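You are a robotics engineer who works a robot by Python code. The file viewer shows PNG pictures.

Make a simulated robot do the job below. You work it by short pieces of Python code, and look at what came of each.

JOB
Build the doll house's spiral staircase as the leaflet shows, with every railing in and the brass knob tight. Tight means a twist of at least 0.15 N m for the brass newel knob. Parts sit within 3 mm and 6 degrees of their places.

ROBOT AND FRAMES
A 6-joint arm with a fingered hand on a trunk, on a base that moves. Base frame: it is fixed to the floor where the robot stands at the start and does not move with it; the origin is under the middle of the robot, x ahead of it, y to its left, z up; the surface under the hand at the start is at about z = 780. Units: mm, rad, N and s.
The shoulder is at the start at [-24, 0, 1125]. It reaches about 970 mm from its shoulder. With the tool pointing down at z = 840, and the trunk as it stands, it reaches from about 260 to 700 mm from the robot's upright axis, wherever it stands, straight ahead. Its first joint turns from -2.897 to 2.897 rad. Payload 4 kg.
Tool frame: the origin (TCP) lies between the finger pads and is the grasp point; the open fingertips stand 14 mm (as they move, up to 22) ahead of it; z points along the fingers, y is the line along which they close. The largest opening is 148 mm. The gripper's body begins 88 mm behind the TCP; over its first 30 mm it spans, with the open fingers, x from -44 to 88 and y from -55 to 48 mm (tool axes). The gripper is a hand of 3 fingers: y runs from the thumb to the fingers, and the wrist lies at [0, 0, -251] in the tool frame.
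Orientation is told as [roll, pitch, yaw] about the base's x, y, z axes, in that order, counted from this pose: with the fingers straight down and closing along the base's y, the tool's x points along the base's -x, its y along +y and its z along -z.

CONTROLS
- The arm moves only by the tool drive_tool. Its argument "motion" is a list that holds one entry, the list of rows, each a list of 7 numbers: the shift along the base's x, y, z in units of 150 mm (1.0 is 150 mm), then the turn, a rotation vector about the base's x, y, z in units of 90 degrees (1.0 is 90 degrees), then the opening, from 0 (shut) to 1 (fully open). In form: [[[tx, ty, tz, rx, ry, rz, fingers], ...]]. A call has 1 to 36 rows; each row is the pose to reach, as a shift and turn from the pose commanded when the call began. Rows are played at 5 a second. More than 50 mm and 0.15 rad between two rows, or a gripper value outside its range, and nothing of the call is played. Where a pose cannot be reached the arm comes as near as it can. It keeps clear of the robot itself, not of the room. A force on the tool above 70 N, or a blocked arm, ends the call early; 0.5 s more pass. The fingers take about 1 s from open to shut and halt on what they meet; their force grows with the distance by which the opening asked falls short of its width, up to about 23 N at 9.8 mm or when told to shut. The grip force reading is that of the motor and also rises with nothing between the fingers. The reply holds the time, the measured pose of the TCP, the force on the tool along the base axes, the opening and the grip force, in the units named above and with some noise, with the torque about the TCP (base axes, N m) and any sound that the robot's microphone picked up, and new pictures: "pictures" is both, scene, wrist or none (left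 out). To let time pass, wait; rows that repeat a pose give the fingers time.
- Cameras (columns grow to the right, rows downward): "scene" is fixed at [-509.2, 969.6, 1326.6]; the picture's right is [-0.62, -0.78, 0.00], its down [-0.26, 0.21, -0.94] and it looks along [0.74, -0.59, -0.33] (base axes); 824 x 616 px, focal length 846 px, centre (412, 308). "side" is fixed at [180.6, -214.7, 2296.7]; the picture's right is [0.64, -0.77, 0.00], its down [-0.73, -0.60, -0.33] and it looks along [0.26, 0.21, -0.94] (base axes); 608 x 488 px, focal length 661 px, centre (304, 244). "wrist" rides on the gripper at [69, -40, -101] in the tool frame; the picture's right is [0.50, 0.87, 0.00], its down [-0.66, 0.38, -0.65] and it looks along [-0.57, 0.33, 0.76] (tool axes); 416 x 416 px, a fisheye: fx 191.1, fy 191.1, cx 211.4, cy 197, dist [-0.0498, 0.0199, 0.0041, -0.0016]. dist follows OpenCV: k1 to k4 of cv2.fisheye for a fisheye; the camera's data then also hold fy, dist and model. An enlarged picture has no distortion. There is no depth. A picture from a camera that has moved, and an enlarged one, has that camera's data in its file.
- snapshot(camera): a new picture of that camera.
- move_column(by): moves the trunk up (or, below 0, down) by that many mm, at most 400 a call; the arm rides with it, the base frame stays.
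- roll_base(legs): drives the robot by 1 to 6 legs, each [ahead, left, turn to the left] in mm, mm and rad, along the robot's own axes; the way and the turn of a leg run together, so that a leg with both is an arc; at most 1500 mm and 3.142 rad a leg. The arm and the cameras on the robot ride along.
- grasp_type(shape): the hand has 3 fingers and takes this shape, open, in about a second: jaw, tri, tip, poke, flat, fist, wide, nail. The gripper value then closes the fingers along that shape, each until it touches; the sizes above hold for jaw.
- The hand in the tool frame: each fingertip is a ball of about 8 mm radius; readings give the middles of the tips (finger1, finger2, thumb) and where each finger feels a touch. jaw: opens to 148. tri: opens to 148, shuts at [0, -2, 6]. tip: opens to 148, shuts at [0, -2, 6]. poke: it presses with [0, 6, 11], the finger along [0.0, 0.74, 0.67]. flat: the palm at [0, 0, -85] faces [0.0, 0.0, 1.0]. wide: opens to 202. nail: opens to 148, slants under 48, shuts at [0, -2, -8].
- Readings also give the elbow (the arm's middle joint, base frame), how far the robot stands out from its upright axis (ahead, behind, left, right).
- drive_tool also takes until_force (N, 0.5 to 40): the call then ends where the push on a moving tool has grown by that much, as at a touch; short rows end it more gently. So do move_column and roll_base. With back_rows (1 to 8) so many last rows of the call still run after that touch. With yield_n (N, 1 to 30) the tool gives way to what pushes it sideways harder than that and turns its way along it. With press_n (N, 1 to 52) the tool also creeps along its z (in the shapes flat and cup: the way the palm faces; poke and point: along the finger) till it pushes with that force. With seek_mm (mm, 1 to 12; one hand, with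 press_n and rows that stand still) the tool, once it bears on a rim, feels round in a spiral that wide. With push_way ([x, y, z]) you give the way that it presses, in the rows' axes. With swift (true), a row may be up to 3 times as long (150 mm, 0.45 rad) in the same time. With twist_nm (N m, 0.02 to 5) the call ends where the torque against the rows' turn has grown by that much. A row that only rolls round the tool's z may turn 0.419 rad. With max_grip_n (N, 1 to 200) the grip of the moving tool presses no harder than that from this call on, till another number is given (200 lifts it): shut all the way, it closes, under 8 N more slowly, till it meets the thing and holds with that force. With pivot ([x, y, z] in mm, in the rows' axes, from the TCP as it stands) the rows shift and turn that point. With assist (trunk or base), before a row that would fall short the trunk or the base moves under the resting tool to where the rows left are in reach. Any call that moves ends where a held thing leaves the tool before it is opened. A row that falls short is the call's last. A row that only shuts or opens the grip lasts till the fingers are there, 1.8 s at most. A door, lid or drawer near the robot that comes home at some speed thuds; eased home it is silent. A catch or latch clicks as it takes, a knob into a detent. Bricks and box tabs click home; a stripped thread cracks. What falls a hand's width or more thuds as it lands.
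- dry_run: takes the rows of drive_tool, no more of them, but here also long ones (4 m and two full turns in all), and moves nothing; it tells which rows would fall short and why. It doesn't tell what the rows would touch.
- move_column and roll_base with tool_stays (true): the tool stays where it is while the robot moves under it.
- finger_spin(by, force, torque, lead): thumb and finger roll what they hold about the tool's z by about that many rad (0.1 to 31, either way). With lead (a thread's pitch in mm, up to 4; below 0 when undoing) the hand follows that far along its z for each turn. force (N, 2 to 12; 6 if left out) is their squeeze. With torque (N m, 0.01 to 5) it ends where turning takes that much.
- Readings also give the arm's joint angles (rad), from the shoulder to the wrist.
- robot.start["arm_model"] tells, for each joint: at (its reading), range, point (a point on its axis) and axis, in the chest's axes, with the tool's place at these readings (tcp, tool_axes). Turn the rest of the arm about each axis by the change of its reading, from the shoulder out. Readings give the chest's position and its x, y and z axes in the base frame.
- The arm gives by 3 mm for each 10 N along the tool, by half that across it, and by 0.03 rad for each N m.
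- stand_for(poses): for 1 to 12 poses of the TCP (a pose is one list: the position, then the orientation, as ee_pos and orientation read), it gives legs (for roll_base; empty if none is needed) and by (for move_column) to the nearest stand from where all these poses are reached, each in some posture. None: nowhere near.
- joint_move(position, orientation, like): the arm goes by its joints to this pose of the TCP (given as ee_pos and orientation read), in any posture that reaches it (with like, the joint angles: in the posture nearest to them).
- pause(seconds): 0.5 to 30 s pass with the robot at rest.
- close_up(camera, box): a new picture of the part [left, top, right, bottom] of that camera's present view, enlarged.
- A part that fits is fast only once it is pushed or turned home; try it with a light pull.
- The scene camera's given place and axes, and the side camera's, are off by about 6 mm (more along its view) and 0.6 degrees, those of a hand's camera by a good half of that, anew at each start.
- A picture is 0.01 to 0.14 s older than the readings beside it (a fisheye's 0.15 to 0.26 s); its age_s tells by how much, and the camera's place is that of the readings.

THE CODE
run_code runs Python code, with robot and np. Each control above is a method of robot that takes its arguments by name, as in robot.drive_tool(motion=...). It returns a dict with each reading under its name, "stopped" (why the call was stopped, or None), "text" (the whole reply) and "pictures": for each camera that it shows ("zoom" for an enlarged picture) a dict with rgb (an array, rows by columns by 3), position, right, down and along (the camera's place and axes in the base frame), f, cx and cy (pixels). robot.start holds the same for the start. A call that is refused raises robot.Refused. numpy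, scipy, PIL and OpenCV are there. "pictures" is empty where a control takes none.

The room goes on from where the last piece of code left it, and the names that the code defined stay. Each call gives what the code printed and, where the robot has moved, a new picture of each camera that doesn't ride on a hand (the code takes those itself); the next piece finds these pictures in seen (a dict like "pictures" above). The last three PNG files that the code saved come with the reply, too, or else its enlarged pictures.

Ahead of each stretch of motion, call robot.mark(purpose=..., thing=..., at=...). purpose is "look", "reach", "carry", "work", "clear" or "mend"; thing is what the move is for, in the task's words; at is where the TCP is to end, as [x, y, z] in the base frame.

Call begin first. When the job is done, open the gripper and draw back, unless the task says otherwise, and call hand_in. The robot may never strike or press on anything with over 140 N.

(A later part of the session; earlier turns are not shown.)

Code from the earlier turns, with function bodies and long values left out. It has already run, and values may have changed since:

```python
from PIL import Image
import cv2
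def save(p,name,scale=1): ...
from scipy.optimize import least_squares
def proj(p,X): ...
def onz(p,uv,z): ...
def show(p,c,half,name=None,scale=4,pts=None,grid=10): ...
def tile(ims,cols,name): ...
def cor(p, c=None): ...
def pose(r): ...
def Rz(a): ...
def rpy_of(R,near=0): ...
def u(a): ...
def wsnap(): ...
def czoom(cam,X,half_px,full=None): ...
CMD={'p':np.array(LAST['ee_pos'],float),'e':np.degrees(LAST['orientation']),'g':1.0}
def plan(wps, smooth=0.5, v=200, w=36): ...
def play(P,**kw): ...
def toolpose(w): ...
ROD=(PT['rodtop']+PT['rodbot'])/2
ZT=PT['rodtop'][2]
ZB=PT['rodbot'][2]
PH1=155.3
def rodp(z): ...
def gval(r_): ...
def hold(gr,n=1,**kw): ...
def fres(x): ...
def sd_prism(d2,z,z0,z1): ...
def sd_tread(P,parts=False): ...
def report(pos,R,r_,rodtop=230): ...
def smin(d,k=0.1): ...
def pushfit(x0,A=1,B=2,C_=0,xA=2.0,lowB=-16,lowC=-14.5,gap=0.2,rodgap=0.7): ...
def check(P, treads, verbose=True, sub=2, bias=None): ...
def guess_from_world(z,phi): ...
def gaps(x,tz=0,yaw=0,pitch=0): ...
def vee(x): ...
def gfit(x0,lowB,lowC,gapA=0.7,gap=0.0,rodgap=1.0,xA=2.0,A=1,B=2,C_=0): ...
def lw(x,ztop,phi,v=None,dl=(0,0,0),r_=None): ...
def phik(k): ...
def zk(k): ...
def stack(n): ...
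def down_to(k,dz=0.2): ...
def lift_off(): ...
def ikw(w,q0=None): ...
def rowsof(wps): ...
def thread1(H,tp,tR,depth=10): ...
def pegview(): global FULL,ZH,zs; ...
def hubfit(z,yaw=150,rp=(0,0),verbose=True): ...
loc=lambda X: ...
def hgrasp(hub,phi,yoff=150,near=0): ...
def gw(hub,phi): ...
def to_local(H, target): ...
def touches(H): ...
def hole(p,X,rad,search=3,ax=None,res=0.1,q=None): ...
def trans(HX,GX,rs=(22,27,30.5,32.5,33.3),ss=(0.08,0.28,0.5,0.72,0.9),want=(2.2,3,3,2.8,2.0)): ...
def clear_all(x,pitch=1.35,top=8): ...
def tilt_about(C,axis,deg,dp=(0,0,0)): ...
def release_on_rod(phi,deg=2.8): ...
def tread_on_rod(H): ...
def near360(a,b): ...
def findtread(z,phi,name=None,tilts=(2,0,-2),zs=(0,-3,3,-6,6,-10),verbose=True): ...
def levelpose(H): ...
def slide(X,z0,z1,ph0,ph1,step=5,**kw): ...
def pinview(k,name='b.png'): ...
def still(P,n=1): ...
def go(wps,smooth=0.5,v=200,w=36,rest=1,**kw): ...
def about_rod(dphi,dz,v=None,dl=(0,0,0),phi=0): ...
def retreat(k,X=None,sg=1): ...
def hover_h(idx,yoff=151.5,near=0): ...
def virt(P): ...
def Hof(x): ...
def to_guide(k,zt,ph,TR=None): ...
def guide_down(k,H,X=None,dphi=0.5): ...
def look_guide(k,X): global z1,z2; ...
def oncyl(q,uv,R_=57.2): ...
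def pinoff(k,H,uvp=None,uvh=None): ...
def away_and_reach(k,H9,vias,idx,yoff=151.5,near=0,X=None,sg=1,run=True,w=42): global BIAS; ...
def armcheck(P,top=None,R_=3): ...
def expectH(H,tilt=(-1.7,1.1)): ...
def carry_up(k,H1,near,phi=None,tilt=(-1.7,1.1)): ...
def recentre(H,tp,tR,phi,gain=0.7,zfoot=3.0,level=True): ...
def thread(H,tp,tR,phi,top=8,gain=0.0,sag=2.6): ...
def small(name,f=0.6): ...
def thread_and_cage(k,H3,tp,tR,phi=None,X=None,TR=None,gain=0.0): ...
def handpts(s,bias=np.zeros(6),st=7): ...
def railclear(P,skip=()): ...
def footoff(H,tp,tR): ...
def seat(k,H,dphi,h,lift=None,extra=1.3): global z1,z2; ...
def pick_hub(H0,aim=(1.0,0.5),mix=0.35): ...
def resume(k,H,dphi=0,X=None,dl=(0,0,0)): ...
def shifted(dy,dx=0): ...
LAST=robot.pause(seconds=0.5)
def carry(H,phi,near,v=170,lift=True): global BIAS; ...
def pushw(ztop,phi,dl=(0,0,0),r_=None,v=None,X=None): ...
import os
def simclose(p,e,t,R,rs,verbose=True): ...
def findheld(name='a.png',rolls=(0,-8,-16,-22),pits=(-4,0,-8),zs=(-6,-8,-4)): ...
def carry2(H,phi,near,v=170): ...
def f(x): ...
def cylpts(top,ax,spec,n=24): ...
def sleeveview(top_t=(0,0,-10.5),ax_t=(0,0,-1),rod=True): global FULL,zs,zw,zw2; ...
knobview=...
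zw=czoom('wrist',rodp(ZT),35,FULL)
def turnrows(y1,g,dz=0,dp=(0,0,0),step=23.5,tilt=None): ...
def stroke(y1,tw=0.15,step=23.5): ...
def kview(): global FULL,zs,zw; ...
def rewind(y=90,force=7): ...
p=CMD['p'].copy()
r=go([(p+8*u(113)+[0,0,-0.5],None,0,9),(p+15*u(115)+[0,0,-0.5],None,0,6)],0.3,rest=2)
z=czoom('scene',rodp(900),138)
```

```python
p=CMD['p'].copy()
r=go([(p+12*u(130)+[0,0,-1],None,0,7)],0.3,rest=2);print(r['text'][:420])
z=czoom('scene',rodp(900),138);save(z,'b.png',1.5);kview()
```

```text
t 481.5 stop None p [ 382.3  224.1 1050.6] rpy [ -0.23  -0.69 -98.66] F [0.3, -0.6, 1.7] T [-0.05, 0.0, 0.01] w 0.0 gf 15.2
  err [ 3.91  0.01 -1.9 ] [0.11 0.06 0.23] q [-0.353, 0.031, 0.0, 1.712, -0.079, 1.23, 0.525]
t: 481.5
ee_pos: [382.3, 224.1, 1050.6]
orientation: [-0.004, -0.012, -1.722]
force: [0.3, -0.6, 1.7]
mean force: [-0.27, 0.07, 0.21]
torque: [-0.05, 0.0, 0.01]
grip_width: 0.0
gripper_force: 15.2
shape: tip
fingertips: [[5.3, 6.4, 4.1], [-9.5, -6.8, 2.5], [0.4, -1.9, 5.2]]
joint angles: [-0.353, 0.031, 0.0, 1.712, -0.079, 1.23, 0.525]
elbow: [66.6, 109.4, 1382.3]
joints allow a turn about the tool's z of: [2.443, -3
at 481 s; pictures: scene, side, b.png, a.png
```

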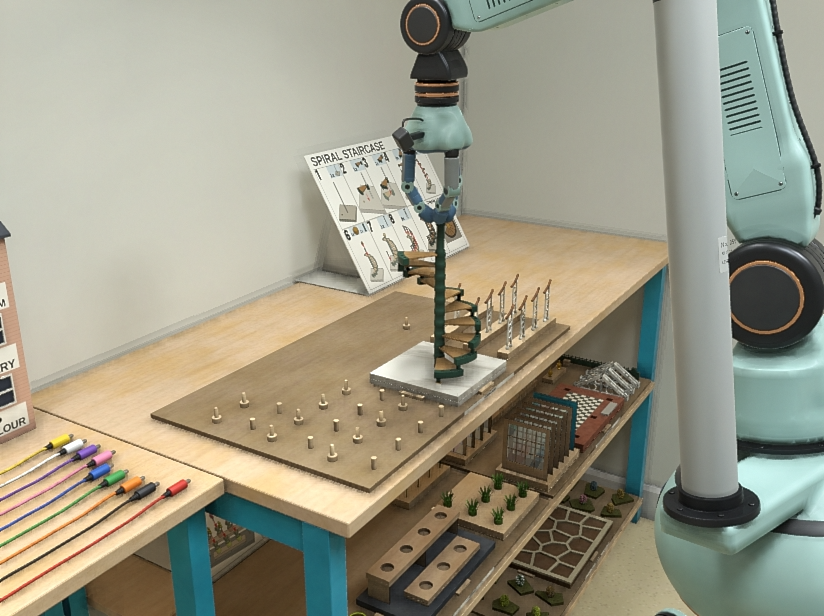

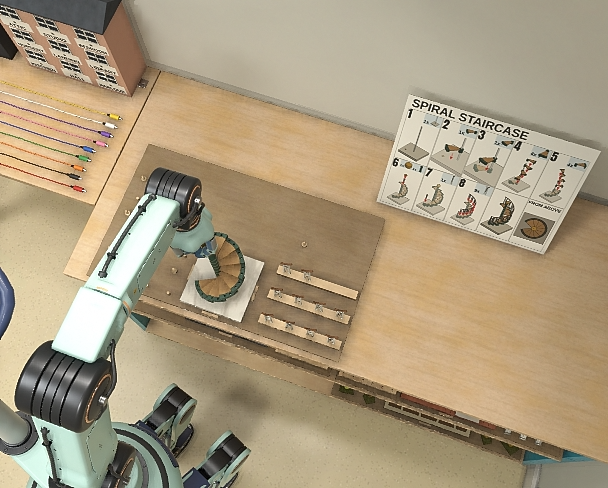

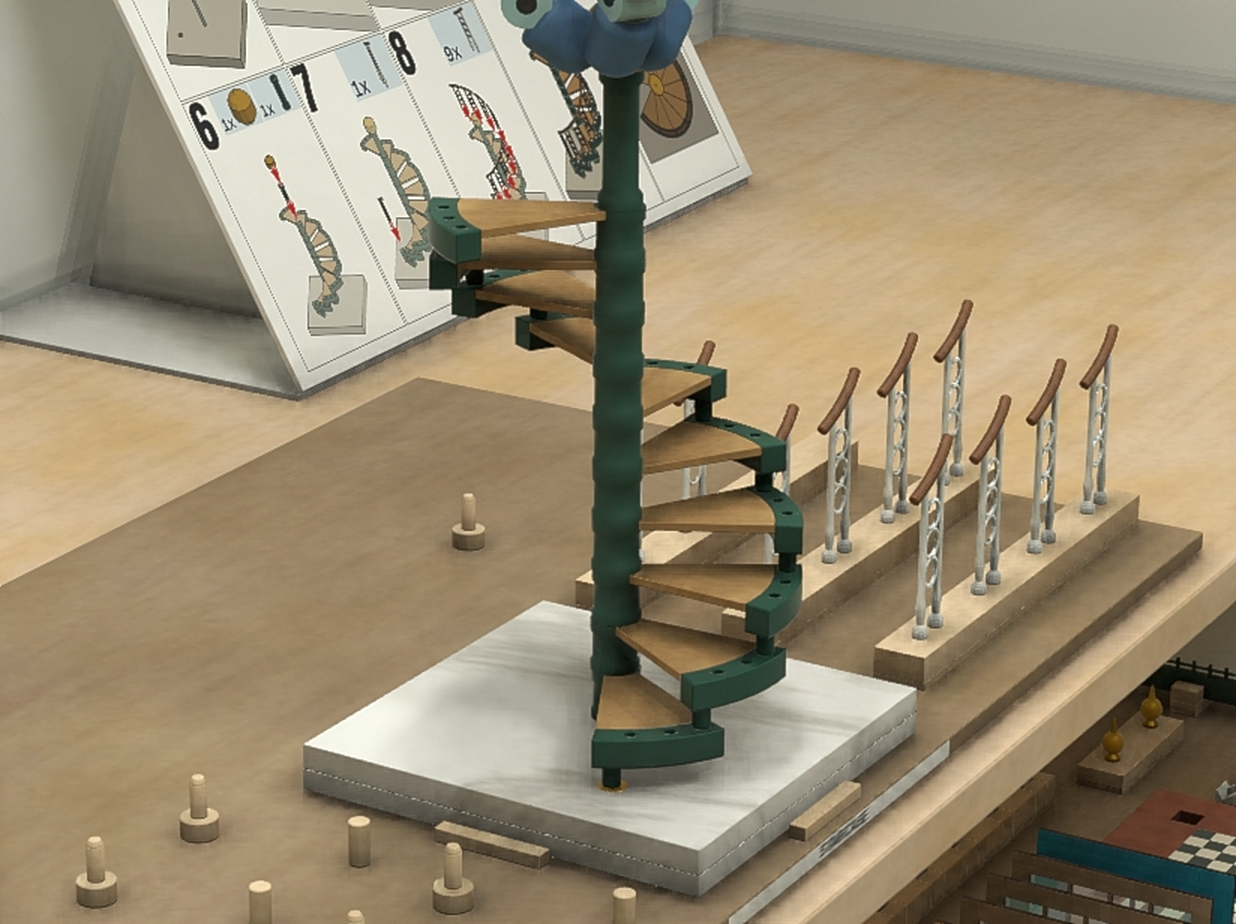

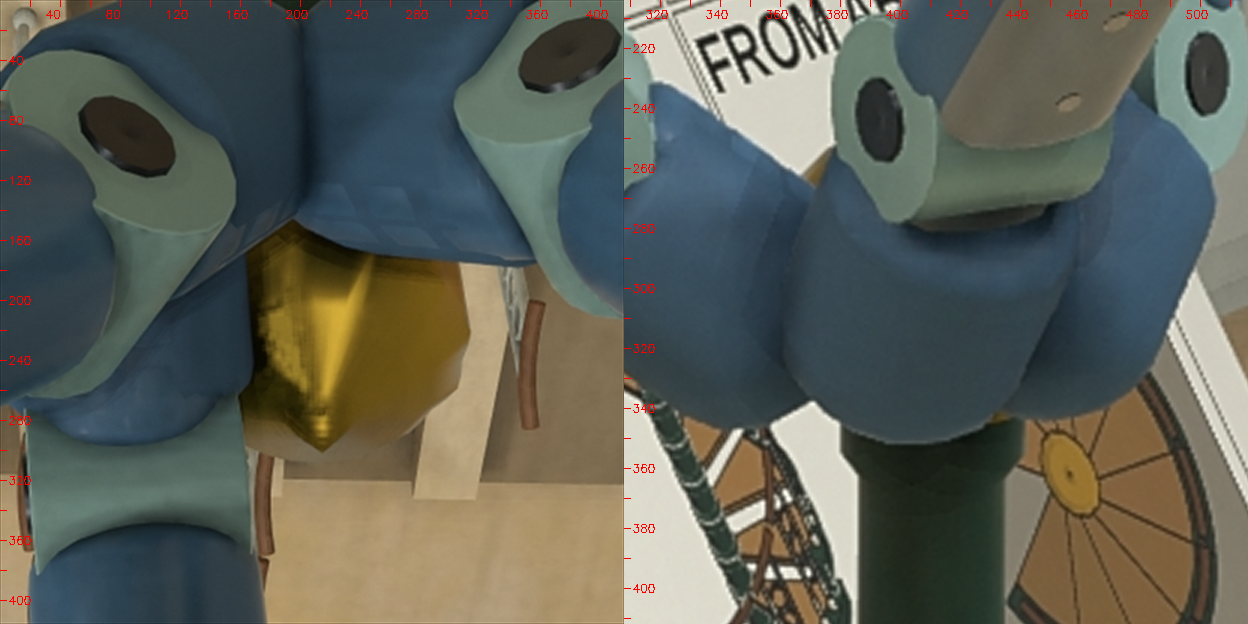

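```python
p=CMD['p'].copy();robot.mark(purpose='clear',thing='brass knob',at=(p+[-4,3,45]).tolist())
r=go([(p+3*u(150)+[0,0,6],None,0,12),(p+5*u(150)+[0,0,30],None,0,35),(p+5*u(150)+[0,0,42],None,gval(20),35)],0.3,rest=2,until_force=6);print(r['text'][:420])
z=czoom('scene',rodp(900),138);save(z,'b.png',1.5)
zs=czoom('scene',rodp(ZT-5),69);tile([show(zs,(412,308),104,None,5,None,10)],1,'a.png')
```

```text
t 484.3 stop None p [ 377.9  226.4 1092.5] rpy [ -0.23  -0.69 -98.66] F [0.6, -0.1, 0.4] T [-0.02, 0.01, 0.01] w 23.0 gf 0.1
  err [ 3.84 -0.19 -2.  ] [0.11 0.06 0.23] q [-0.37, 0.002, 0.0, 1.63, -0.08, 1.344, 0.534]
t: 484.3
ee_pos: [377.9, 226.4, 1092.5]
orientation: [-0.004, -0.012, -1.722]
force: [0.6, -0.1, 0.4]
mean force: [-0.06, -0.26, 0.01]
torque: [-0.02, 0.01, 0.01]
grip_width: 23.0
gripper_force: 0.1
shape: tip
fingertips: [[17.3, 9.9, 6.4], [-17.0, 9.0, 5.7], [0.0, -19.0, 5.8]]
joint angles: [-0.37, 0.002, 0.0, 1.63, -0.08, 1.344, 0.534]
elbow: [56.0, 103.8, 1389.1]
joints allow a turn about the tool's z of: [2.443,
at 484 s; pictures: scene, side, b.png, a.png
```

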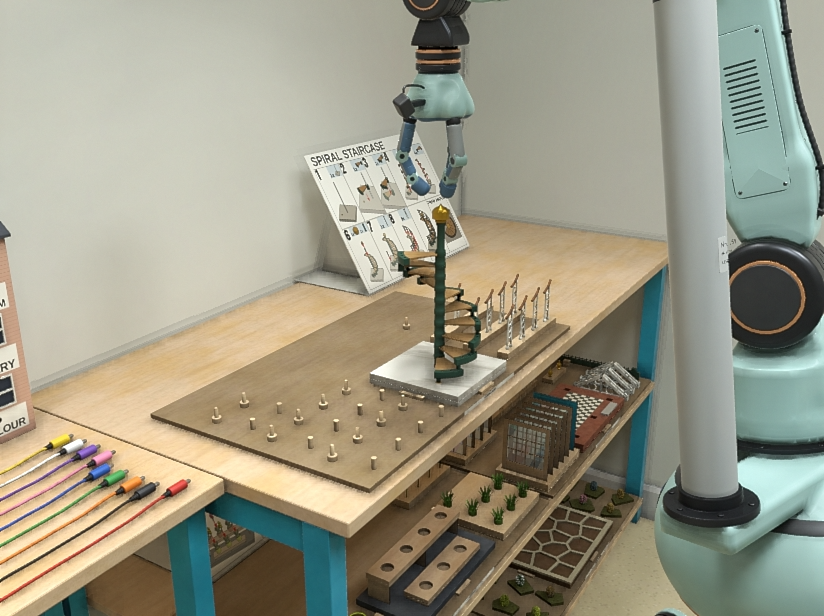

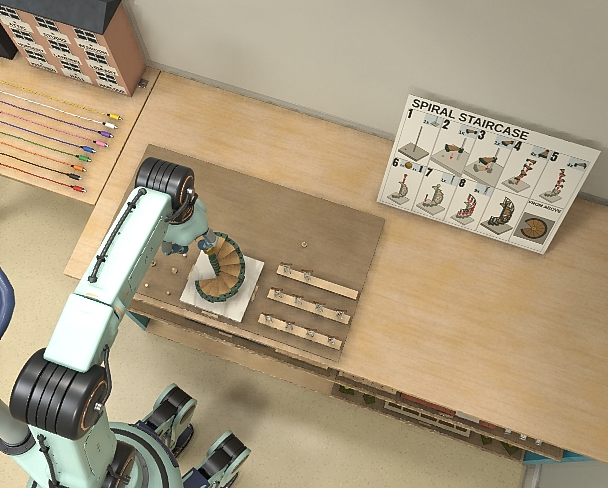

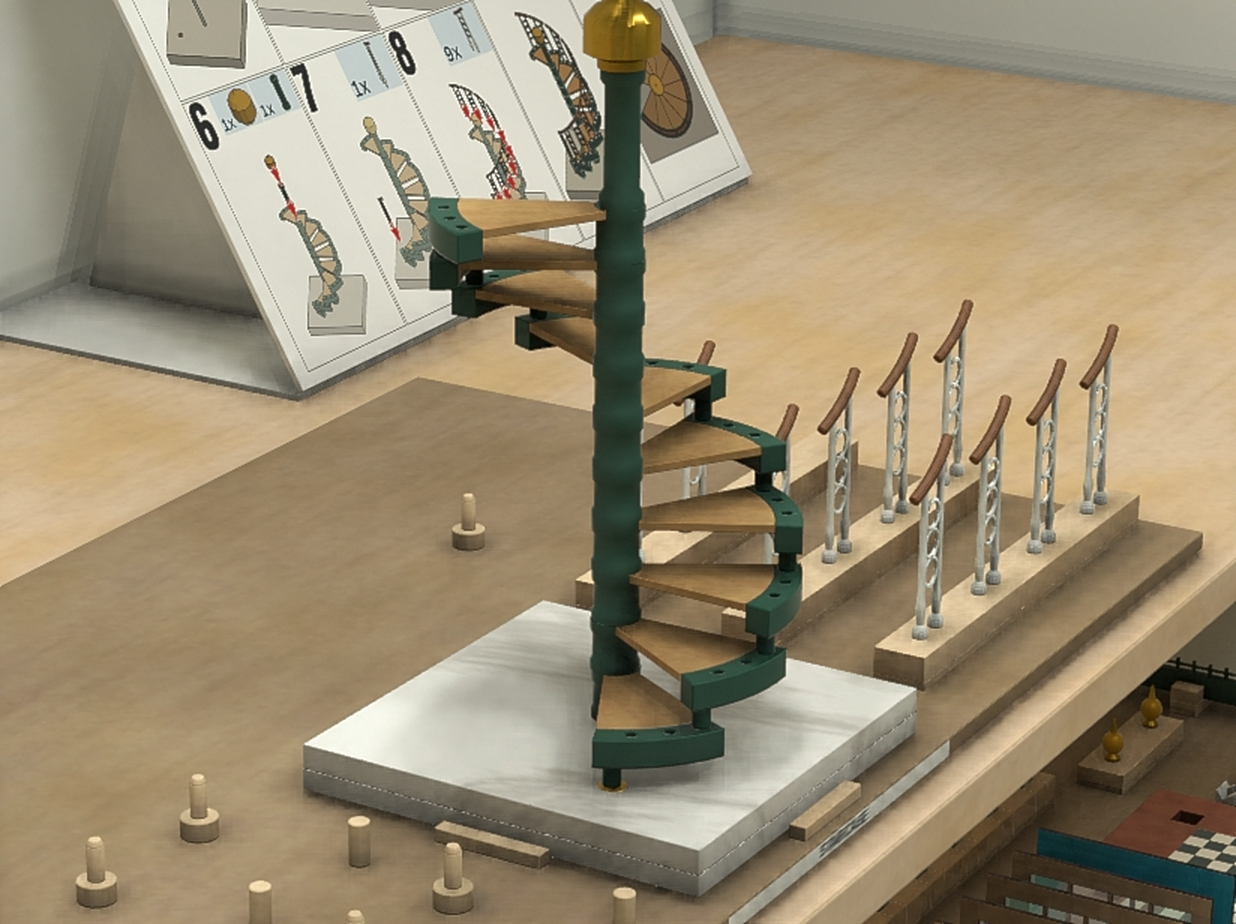

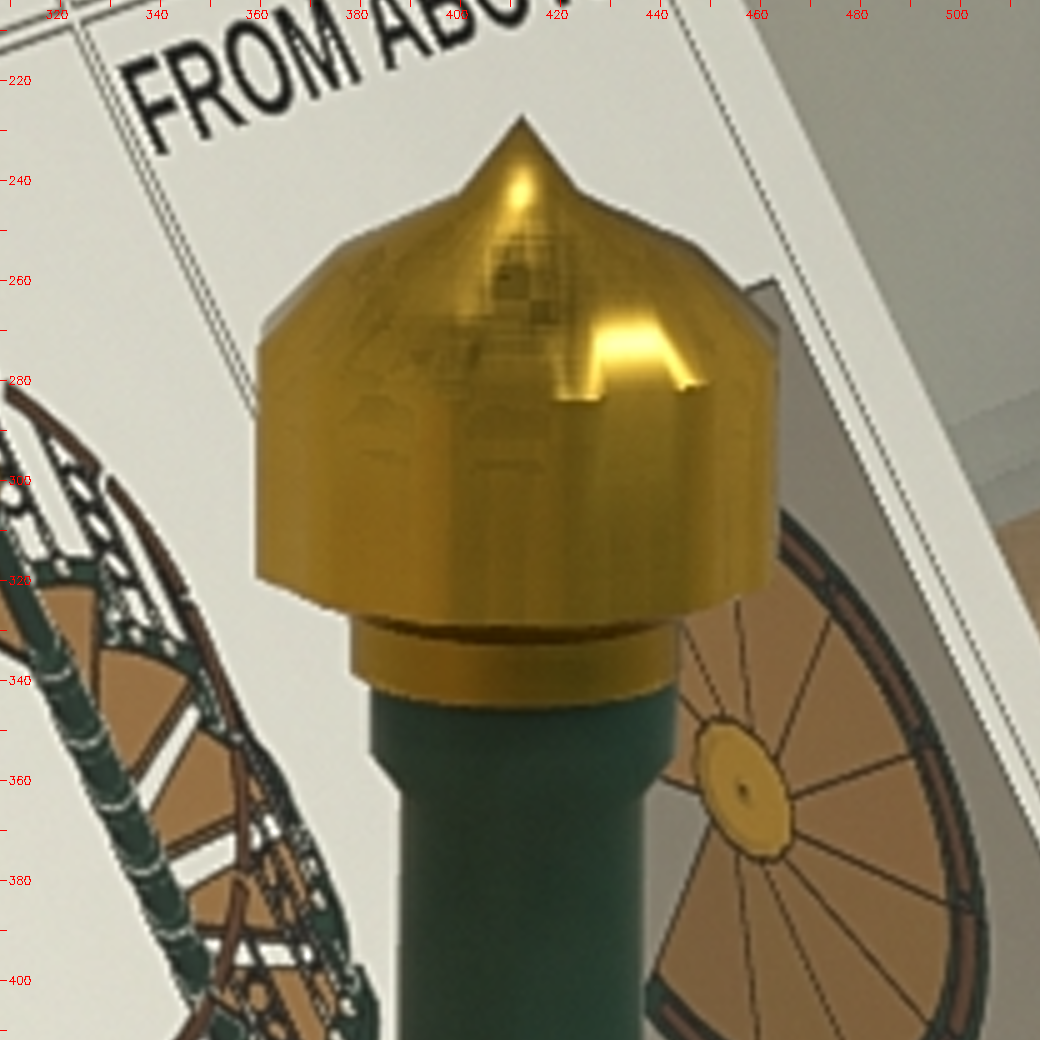

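```python
fs=sorted(os.listdir('.'),key=lambda f:os.path.getmtime(f));print(len(fs),fs[-25:])
print(zs.keys())
```

```text
10 ['now.json', 'printed.txt', 'c.png', 'b.png', 'a.png', '.new', '.shown', '.mark', 'pics', '.link']
dict_keys(['position', 'right', 'down', 'along', 'f', 'cx', 'cy', 'age_s', 'rgb', 'cam'])
at 484 s; pictures: none, as the robot has not moved
```

```python
fs=sorted(os.listdir('pics'),key=lambda f:os.path.getmtime('pics/'+f));print(len(fs),fs[-70:])
```

```text
2728 ['730_zoom.png', '586_zoom.png', '1250_zoom.json', '939_side.json', '275_zoom.json', '1279_zoom.json', '1281_zoom.json', '500_wrist.png', '821_wrist.json', '068_zoom.json', '980_zoom.png', '710_side.json', '1046_zoom.png', '855_zoom.json', '373_scene.json', '267_wrist.json', '1120_zoom.json', '541_zoom.json', '293_wrist.png', '804_wrist.png', '471_side.json', '757_zoom.json', '509_zoom.json', '545_zoom.png', '797_zoom.png', '000_side.png', '1260_wrist.json', '372_zoom.json', '1042_wrist.png', '462_wrist.json', '1190_wrist.png', '824_zoom.json', '332_wrist.png', '125_zoom.json', '963_side.png', '393_side.json', '1359_wrist.png', '1308_scene.json', '637_wrist.png', '833_zoom.png', '368_wrist.json', '086_zoom.png', '955_zoom.json', '294_zoom.png', '149_zoom.png', '683_scene.json', '1240_zoom.json', '683_scene.png', '1336_wrist.png', '1110_wrist.json', '930_scene.png', '346_zoom.json', '582_wrist.json', '640_zoom.png', '1292_side.json', '031_zoom.png', '1330_wrist.json', '627_wrist.png', '545_zoom.json', '542_zoom.png', '1086_wrist.png', '523_wrist.png', '1166_zoom.png', '1396_zoom.png', '263_wrist.json', '840_scene.png', '297_side.png', '1137_wrist.png', '1299_wrist.png', '671_scene.png']
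at 484 s; pictures: none, as the robot has not moved
```

```python
fs=sorted([f for f in os.listdir('pics') if f.endswith('zoom.png')],key=lambda f:int(f.split('_')[0]))[-32:]
ims=[(f,np.array(Image.open('pics/'+f).convert('RGB'))) for f in fs]
sel=[(f,i) for f,i in ims if i.shape[1]==824 and np.abs(i[500:600,600:800].astype(float)-zs['rgb'][500:600,600:800]).mean()<8]
print([f for f,_ in sel])
tile([cv2.putText(show({'rgb':i},(412,300),(65,85),None,3.5,None,10),f,(20,40),0,0.7,(255,0,0),2) for f,i in sel[-10:] if True][-8:],4,'a.png')
```

```text
['1344_zoom.png', '1346_zoom.png', '1349_zoom.png', '1358_zoom.png', '1365_zoom.png', '1372_zoom.png', '1380_zoom.png', '1385_zoom.png', '1394_zoom.png', '1400_zoom.png', '1406_zoom.png']
at 484 s; pictures: a.png
```

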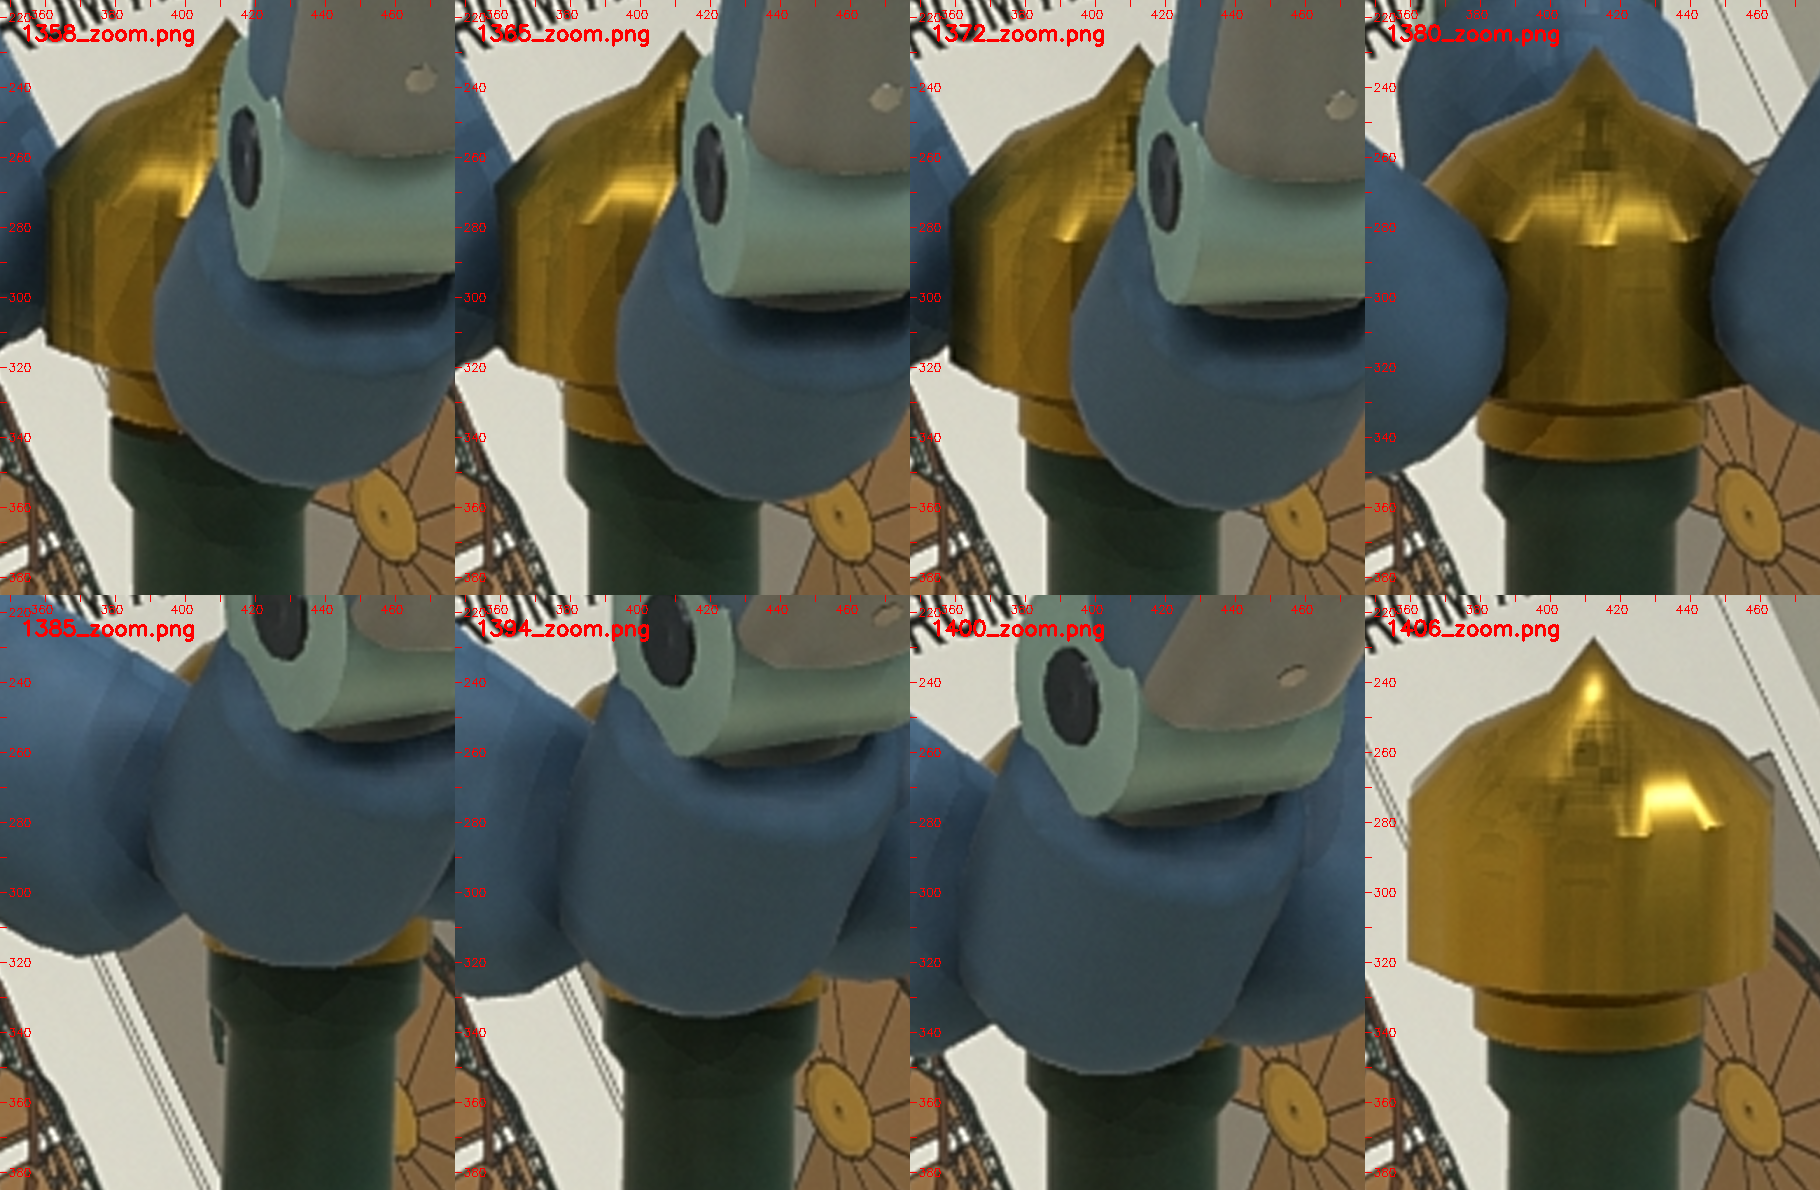

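```python
D=dict(ims)
def cross(v,lo,hi):
    m=(lo+hi)/2;s=np.sign(v-m);i=np.where(s[:-1]!=s[1:])[0][0];return i+(m-v[i])/(v[i+1]-v[i])
for f in ('1365_zoom.png','1372_zoom.png','1380_zoom.png','1406_zoom.png'):
    I=D[f].astype(float);L=I.mean(2)
    # left silhouette of the sleeve per row
    xs=[]
    for y in range(346,376):
        v=L[y,374:394];xs.append(374+cross(v,v[-3:].mean(),v[:3].mean()))
    xs=np.array(xs);a=xs[1:6].mean();b=xs[-8:].mean();yt=346+cross(xs,a,b)
    yn=[]
    for x in range(384,396):
        v=I[334:352,x,0]-I[334:352,x,2];yn.append(334+cross(v,v[-3:].mean(),v[:3].mean()))
    yf=[]
    for x in range(405,418):
        v=I[338:354,x,0]-I[338:354,x,2]
        try: yf.append(338+cross(v,v[-3:].mean(),v[:3].mean()))
        except: pass
    xn=np.mean([372+cross(L[y,372:386],L[y,383:386].mean(),L[y,372:375].mean()) for y in range(331,336)])
    print(f,'flange x',a.round(2),'shaft x',b.round(2),'taper y',yt.round(2),'neck x',xn.round(2),'neck edge y',np.mean(yn).round(2),np.mean(yf).round(2),'diff',(yt-np.mean(yn)).round(2),(yt-np.mean(yf)).round(2))
```

```text
1365_zoom.png flange x 378.45 shaft x 384.74 taper y 355.93 neck x 377.54 neck edge y 340.2 348.08 diff 15.73 7.85
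1372_zoom.png flange x 379.88 shaft x 385.85 taper y 358.24 neck x 377.68 neck edge y 343.79 348.35 diff 14.45 9.89
1380_zoom.png flange x 380.69 shaft x 386.66 taper y 358.98 neck x 377.11 neck edge y 344.2 346.21 diff 14.78 12.77
1406_zoom.png flange x 381.66 shaft x 387.62 taper y 358.02 neck x 377.66 neck edge y 343.16 345.1 diff 14.86 12.92
at 484 s; pictures: none, as the robot has not moved
```

```python
znow=czoom('scene',rodp(zk(6)),138)
allz=sorted([f for f in os.listdir('pics') if f.endswith('zoom.png')],key=lambda f:int(f.split('_')[0]))[-90:]
cand=[]
for f in allz:
    i=np.array(Image.open('pics/'+f).convert('RGB'))
    if i.shape==znow['rgb'].shape and np.abs(i[450:600,0:200].astype(float)-znow['rgb'][450:600,0:200]).mean()<8: cand.append((f,i))
print([f for f,_ in cand]);old=cand[0][1];new=znow['rgb']
def shift(a,b,c,h):
    A=cv2.cvtColor(a,cv2.COLOR_RGB2GRAY).astype(np.float32)[c[1]-h:c[1]+h,c[0]-h:c[0]+h];B=cv2.cvtColor(b,cv2.COLOR_RGB2GRAY).astype(np.float32)[c[1]-h:c[1]+h,c[0]-h:c[0]+h]
    w=np.eye(2,3,dtype=np.float32);cc,w=cv2.findTransformECC(A,B,w,cv2.MOTION_TRANSLATION,(3,100,1e-5),None,3);return w[:,2].round(2),round(cc,3)
for n,c in dict(left=(206,532),front=(465,598),right=(607,492),back=(360,435),peg=(132,565),rail=(620,445),t1=(402,525),t1b=(482,520),t3=(522,440),t5=(515,330),t6=(480,285),t8=(345,250),t10=(310,190)).items(): print(n,shift(old,new,c,11))
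tile([old,new],2,'a.png')
```

```text
['1281_zoom.png', '1408_zoom.png']
left (array([-0.53, -1.85], dtype=float32), 0.996)
front (array([-2.98, -0.4 ], dtype=float32), 0.911)
right (array([0.32, 0.2 ], dtype=float32), 0.981)
back (array([ 2.6 , -1.07], dtype=float32), 0.994)
peg (array([ 0.08, -0.1 ], dtype=float32), 0.977)
rail (array([ 0.18, -0.16], dtype=float32), 0.943)
t1 (array([-2.9 , -1.27], dtype=float32), 0.98)
t1b (array([-2.11, -0.97], dtype=float32), 0.996)
t3 (array([-2.04, -1.09], dtype=float32), 0.968)
t5 (array([ 0.11, -1.92], dtype=float32), 0.957)
t6 (array([ 0.35, -2.16], dtype=float32), 0.959)
t8 (array([ 1.17, -2.15], dtype=float32), 0.992)
t10 (array([-1.23, -2.97], dtype=float32), 0.974)
at 484 s; pictures: a.png
```

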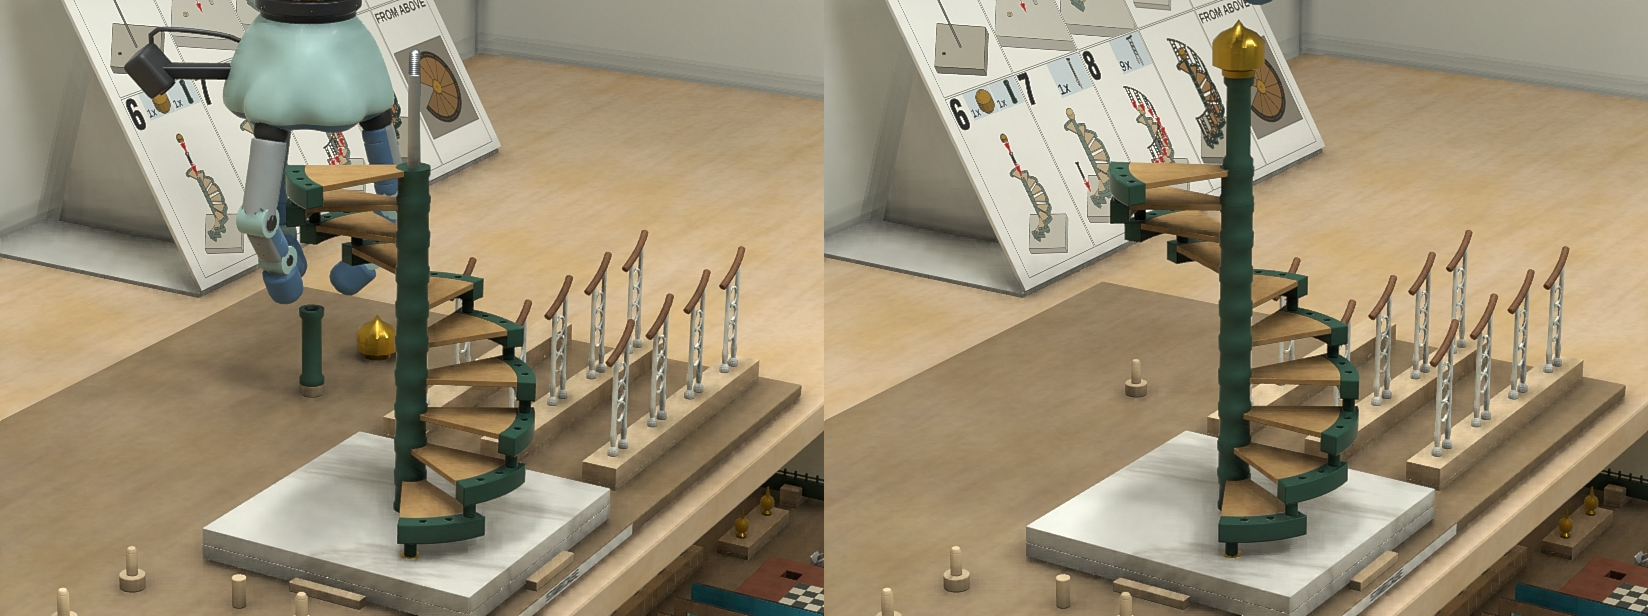

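```python
q=cor(znow);obs=[]
def corner(im,c,dirs):
    # sub-pixel corner of the bright top face
    g=cv2.cvtColor(im,cv2.COLOR_RGB2GRAY);pt=np.array([[c]],np.float32);cv2.cornerSubPix(g,pt,(5,5),(-1,-1),(3,50,0.001));return pt[0,0]
CN=dict(left=(203,530),right=(610,490),back=(360,432),front=(466,598))
for n,c in CN.items():
    X=onz(q,np.array(c,float),ZB);ss=[shift(old,new,c,h)[0] for h in (7,9,12,15)];print(n,X,np.round(ss,2).tolist());obs.append((X,np.median(ss,0)))
ref=np.array([shift(old,new,c,12)[0] for c in ((132,565),(238,590),(620,470),(730,362),(790,390),(585,470),(200,292),(497,150))]);print(ref.T)
def mv(X,x): return rodp(X[2])+Rz(x[2])@(X-rodp(X[2]))+[x[0],x[1],0]
s_=least_squares(lambda x:np.concatenate([proj(q,mv(X,x))-proj(q,X)-d for X,d in obs[:3]]),np.zeros(3));print(s_.x,s_.fun.round(2))
Xk=rodp(1034);print('knob px shift from base shift',proj(cor(zs),mv(Xk,s_.x))-proj(cor(zs),Xk))
# the side camera: now against the picture at the knob's pick-up
sd=sorted([f for f in os.listdir('pics') if f.endswith('side.png')],key=lambda f:int(f.split('_')[0]));print(sd[-22:])
```

```text
left [436.04 307.31 807.87] [[-0.3199999928474426, -1.8899999856948853], [-0.46000000834465027, -1.8799999952316284], [-0.3499999940395355, -1.8200000524520874], [-0.33000001311302185, -1.7799999713897705]]
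right [346.89 112.27 807.87] [[0.33000001311302185, 0.1899999976158142], [0.2800000011920929, 0.17000000178813934], [0.28999999165534973, 0.1899999976158142], [0.2800000011920929, 0.2199999988079071]]
back [489.69 163.98 807.87] [[2.75, -1.1200000047683716], [2.640000104904175, -1.0399999618530273], [2.4800000190734863, -0.9700000286102295], [2.369999885559082, -0.949999988079071]]
front [295.92 255.03 807.87] [[-3.630000114440918, -0.27000001072883606], [-3.309999942779541, -0.3100000023841858], [-2.7699999809265137, -0.4000000059604645], [-2.640000104904175, -0.38999998569488525]]
[[ 0.05  0.2   0.11  0.25  0.18  0.18 -0.05  0.01]
 [ 0.01 -0.11 -0.   -0.12  0.03 -0.05  0.01  0.01]]
[ 0.86 -0.66 -0.73] [-0.12 -0.13  0.3   0.01 -0.18  0.06]
knob px shift from base shift [-0.18 -1.09]
['1287_side.png', '1292_side.png', '1297_side.png', '1302_side.png', '1308_side.png', '1313_side.png', '1316_side.png', '1321_side.png', '1327_side.png', '1333_side.png', '1339_side.png', '1345_side.png', '1352_side.png', '1354_side.png', '1361_side.png', '1368_side.png', '1375_side.png', '1383_side.png', '1388_side.png', '1397_side.png', '1403_side.png', '1407_side.png']
at 484 s; pictures: none, as the robot has not moved
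```

```python
ROD0=ROD.copy();PH10=PH1
ROD=ROD0+np.array([0.86,-0.66,0][:len(ROD0)]);PH1=PH10-0.73;print(ROD,rodp(900),phik(1))
p,R=pose(LAST);er=p-CMD['p'];e=np.array([0,0,-90.])-(rpy_of(R,-98)-CMD['e'])
robot.mark(purpose='mend',thing='brass knob: prove its torque after the slip',at=rodp(1049.5).tolist())
P=plan([(rodp(1085)-er,e,gval(25),50),(rodp(1066)-er,e,gval(25),50)],0.3);play(still(P))
tp,tR=toolpose(wsnap()[1]);KSPEC=[(0.05,0),(12.9,9.9),(12.9,21.8),(7.75,26.8)];knobview(rodp(1060.2));print(tp-ROD[:3] if len(ROD)==3 else tp)
```

```text
[393.94 207.9  927.23] [393.94 207.9  900.  ] 154.57000000000002
t 485.8 stop None p [ 393.2  208.6 1065.1] rpy [ -0.17  -0.23 -90.24] F [0.2, -0.3, 0.8] T [-0.01, 0.02, 0.0] w 33.0 gf 0.0
  err [ 3.1  0.5 -2.9] [-0.06 -0.17 -0.01] q [-0.305, 0.033, 0.0, 1.66, -0.065, 1.272, 0.323]
[ -0.24   0.59 138.09]
at 486 s; pictures: scene, side, a.png
```

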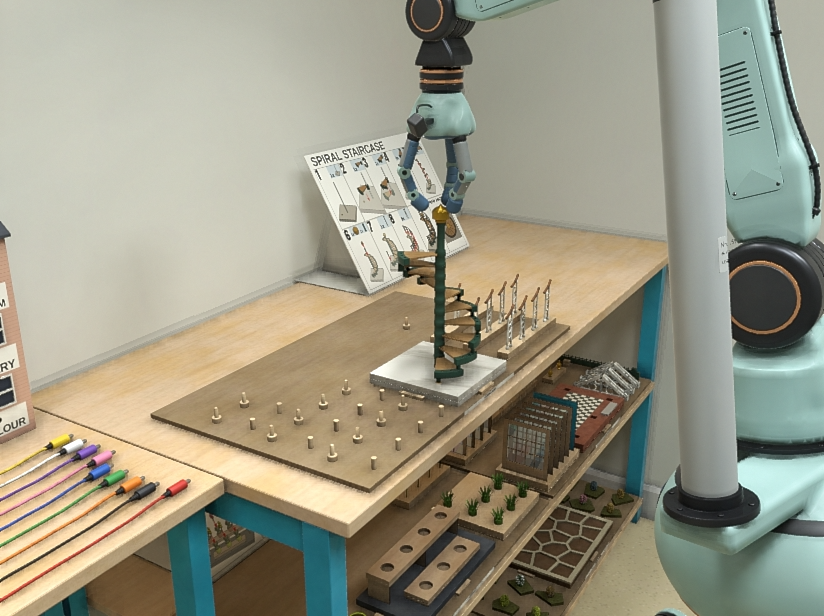

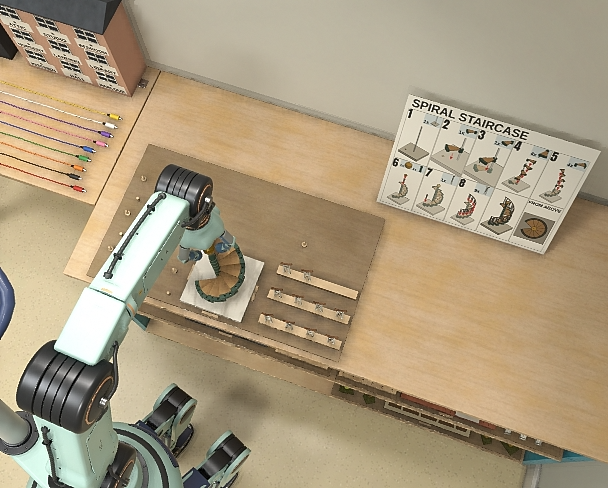

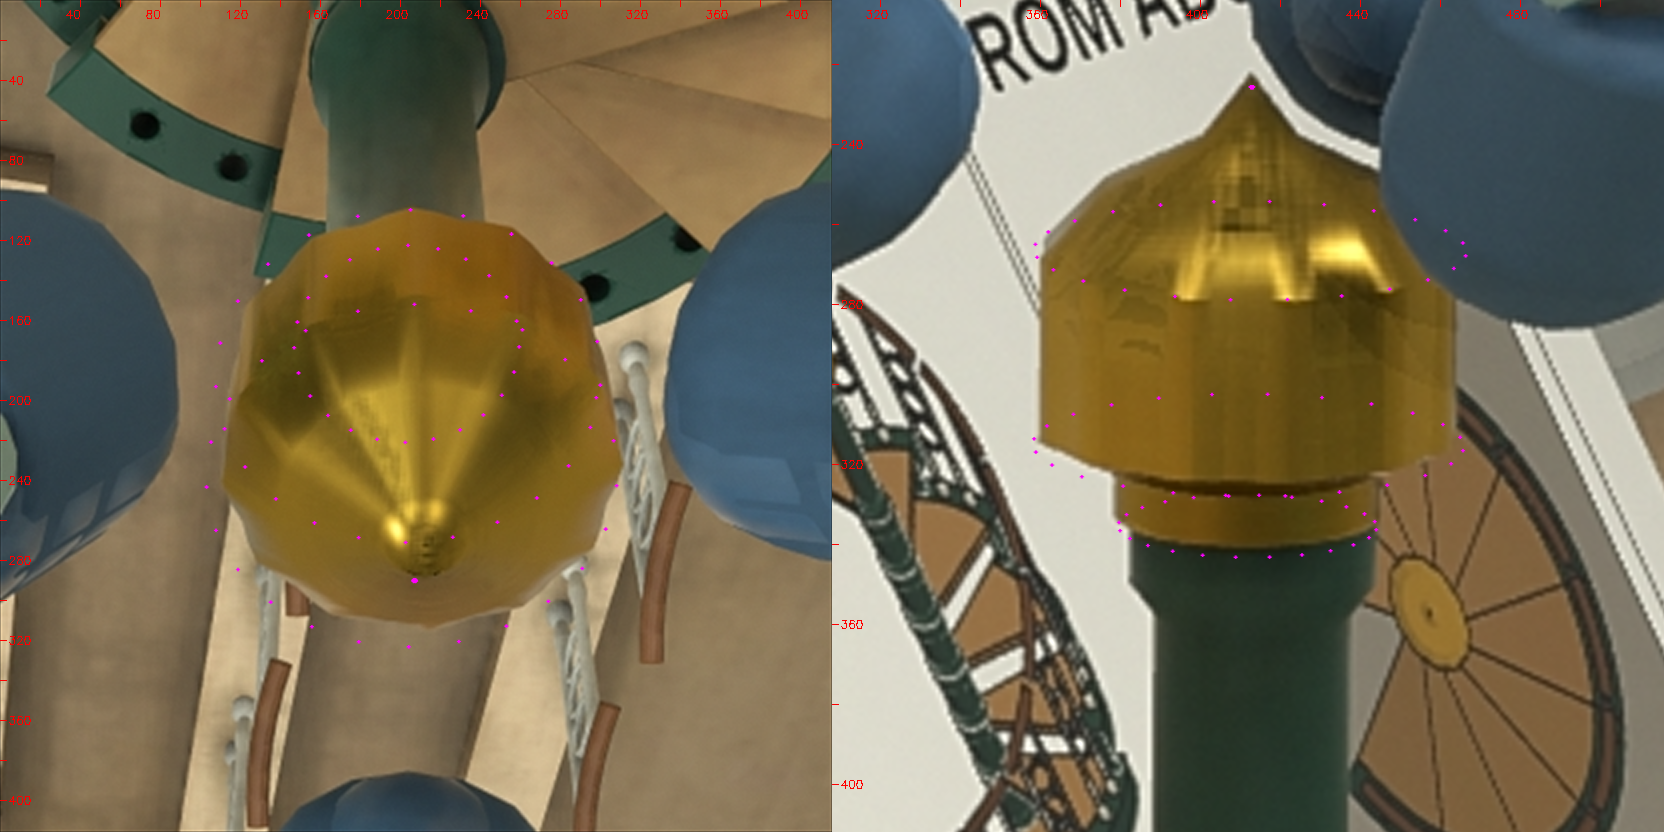

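```python
tp,tR=toolpose(zw);Kt=onz(cor(zw),np.array([212.8,287.5]),1060.9);d=Kt-[0,0,11.5]-tp;print(d)
go([(CMD['p']+d*[1,1,0.5],None,None,25),(CMD['p']+d,None,gval(22.5),25)],0.2,rest=0,until_force=4)
hold(0,max_grip_n=15);print(LAST.get('touch'),LAST['fingertips'],LAST['force'],LAST['torque'])
T=np.array(LAST['fingertips'])[:,:2];s_=least_squares(lambda x:np.linalg.norm(T-x[:2],axis=1)-x[2],[0,0,12]);print(s_.x)
if np.hypot(*s_.x[:2])<1.6 and np.hypot(*LAST['force'][:2])<2.5:
    r=stroke(CMD['e'][2]-20,tw=0.19,step=2.5);print(r['text'][:330])
kview()
```

```text
[  0.3    0.53 -15.93]
t 487.3 stop None p [ 393.6  207.1 1050.6] rpy [ -0.17  -0.23 -90.36] F [-0.4, -0.5, 1.1] T [0.03, -0.01, -0.02] w 28.8 gf 0.0
  err [ 3.2  -1.53 -1.47] [-0.06 -0.17 -0.13] q [-0.302, 0.042, 0.0, 1.693, -0.065, 1.229, 0.323]
t 488.6 stop None p [ 393.1  208.8 1048.3] rpy [ -0.17  -0.23 -90.36] F [1.0, -2.4, 0.1] T [0.0, -0.01, -0.02] w 25.7 gf 12.9
  err [ 2.7   0.17 -3.77] [-0.06 -0.17 -0.13] q [-0.304, 0.042, 0.0, 1.695, -0.065, 1.227, 0.325]
[[11.0, 6.4, 3.4], [-11.1, 7.2, 4.8], [-0.3, -11.1, 3.8]] [[15.6, 7.8, 4.2], [-15.5, 9.1, 4.9], [0.0, -17.2, 4.5]] [1.0, -2.4, 0.1] [0.0, -0.01, -0.02]
[-0.29  0.35 17.55]
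at 489 s; pictures: scene, side, a.png
```

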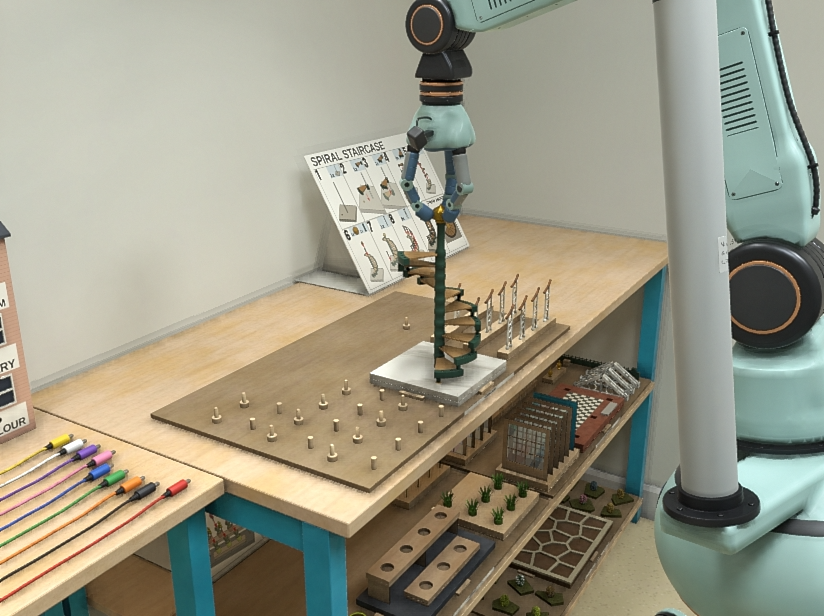

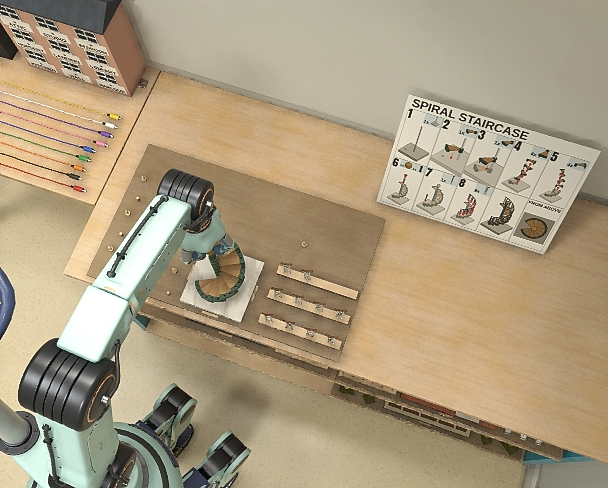

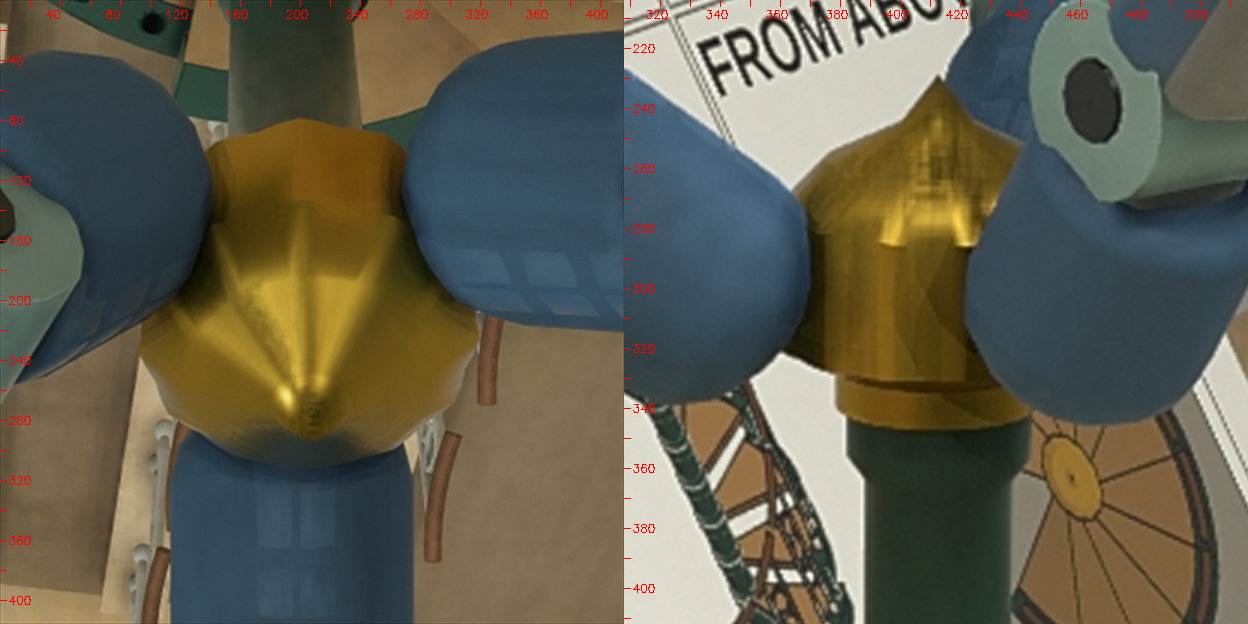

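```python
P=turnrows(CMD['e'][2]-20,0,step=2.5);P[:,:3]+=[0.15,-0.4,0]
r=play(P,twist_nm=0.19);print(r['text'][:330]);kview()
```

```text
t 491.7 stop stopped in row 8: the torque grew by the amount asked; the commanded pose is now the measured one p [ 393.4  208.5 1048.3] rpy [  -0.06   -0.29 -108.86] F [0.5, 0.0, 0.2] T [-0.02, -0.03, 0.19] w 25.5 gf 14.8
t: 491.7
ee_pos: [393.4, 208.5, 1048.3]
orientation: [-0.001, -0.005, -1.9]
force: [0.5, 0.0, 0.2]
torque: [-0.02, -0.03, 0.19]
grip_width: 25.5
gripper_force: 14.8
shape: tip
fingertips: [[13.9, 9.2, 4.0], [-15.2, 11.3, 4.7], [0.0, -17.2, 4.5]]
touch: [[10.2, 8.1, 4.6], [-10.5, 6.4, 5.6], [-1.5, -12.3, 4.2]]
joint angles: [-0.302, 0.045, 0.0, 1.691, -0.063, 1.229, 0.648]
elbow: [70.9, 104.2, 1380
t: 491.7
ee_pos: [393.4, 208.5, 1048.3]
orientation: [-0.001, -0.005, -1.9]
force: [0.5, 0.0, 0.2]
torque: [-0.02, -0.03, 0.19]
grip_width: 25.5
gripper_force: 14.8
shape: tip
fingertips: [[13.9, 9.2, 4.0], [-15.2, 11.3, 4.7], [0.0, -17.2, 4.5]]
touch: [[10.2, 8.1, 4.6], [-10.5, 6.4, 5.6], [-1.5, -12.3, 4.2]]
joint angles: [-0.3
at 492 s; pictures: scene, side, a.png
```

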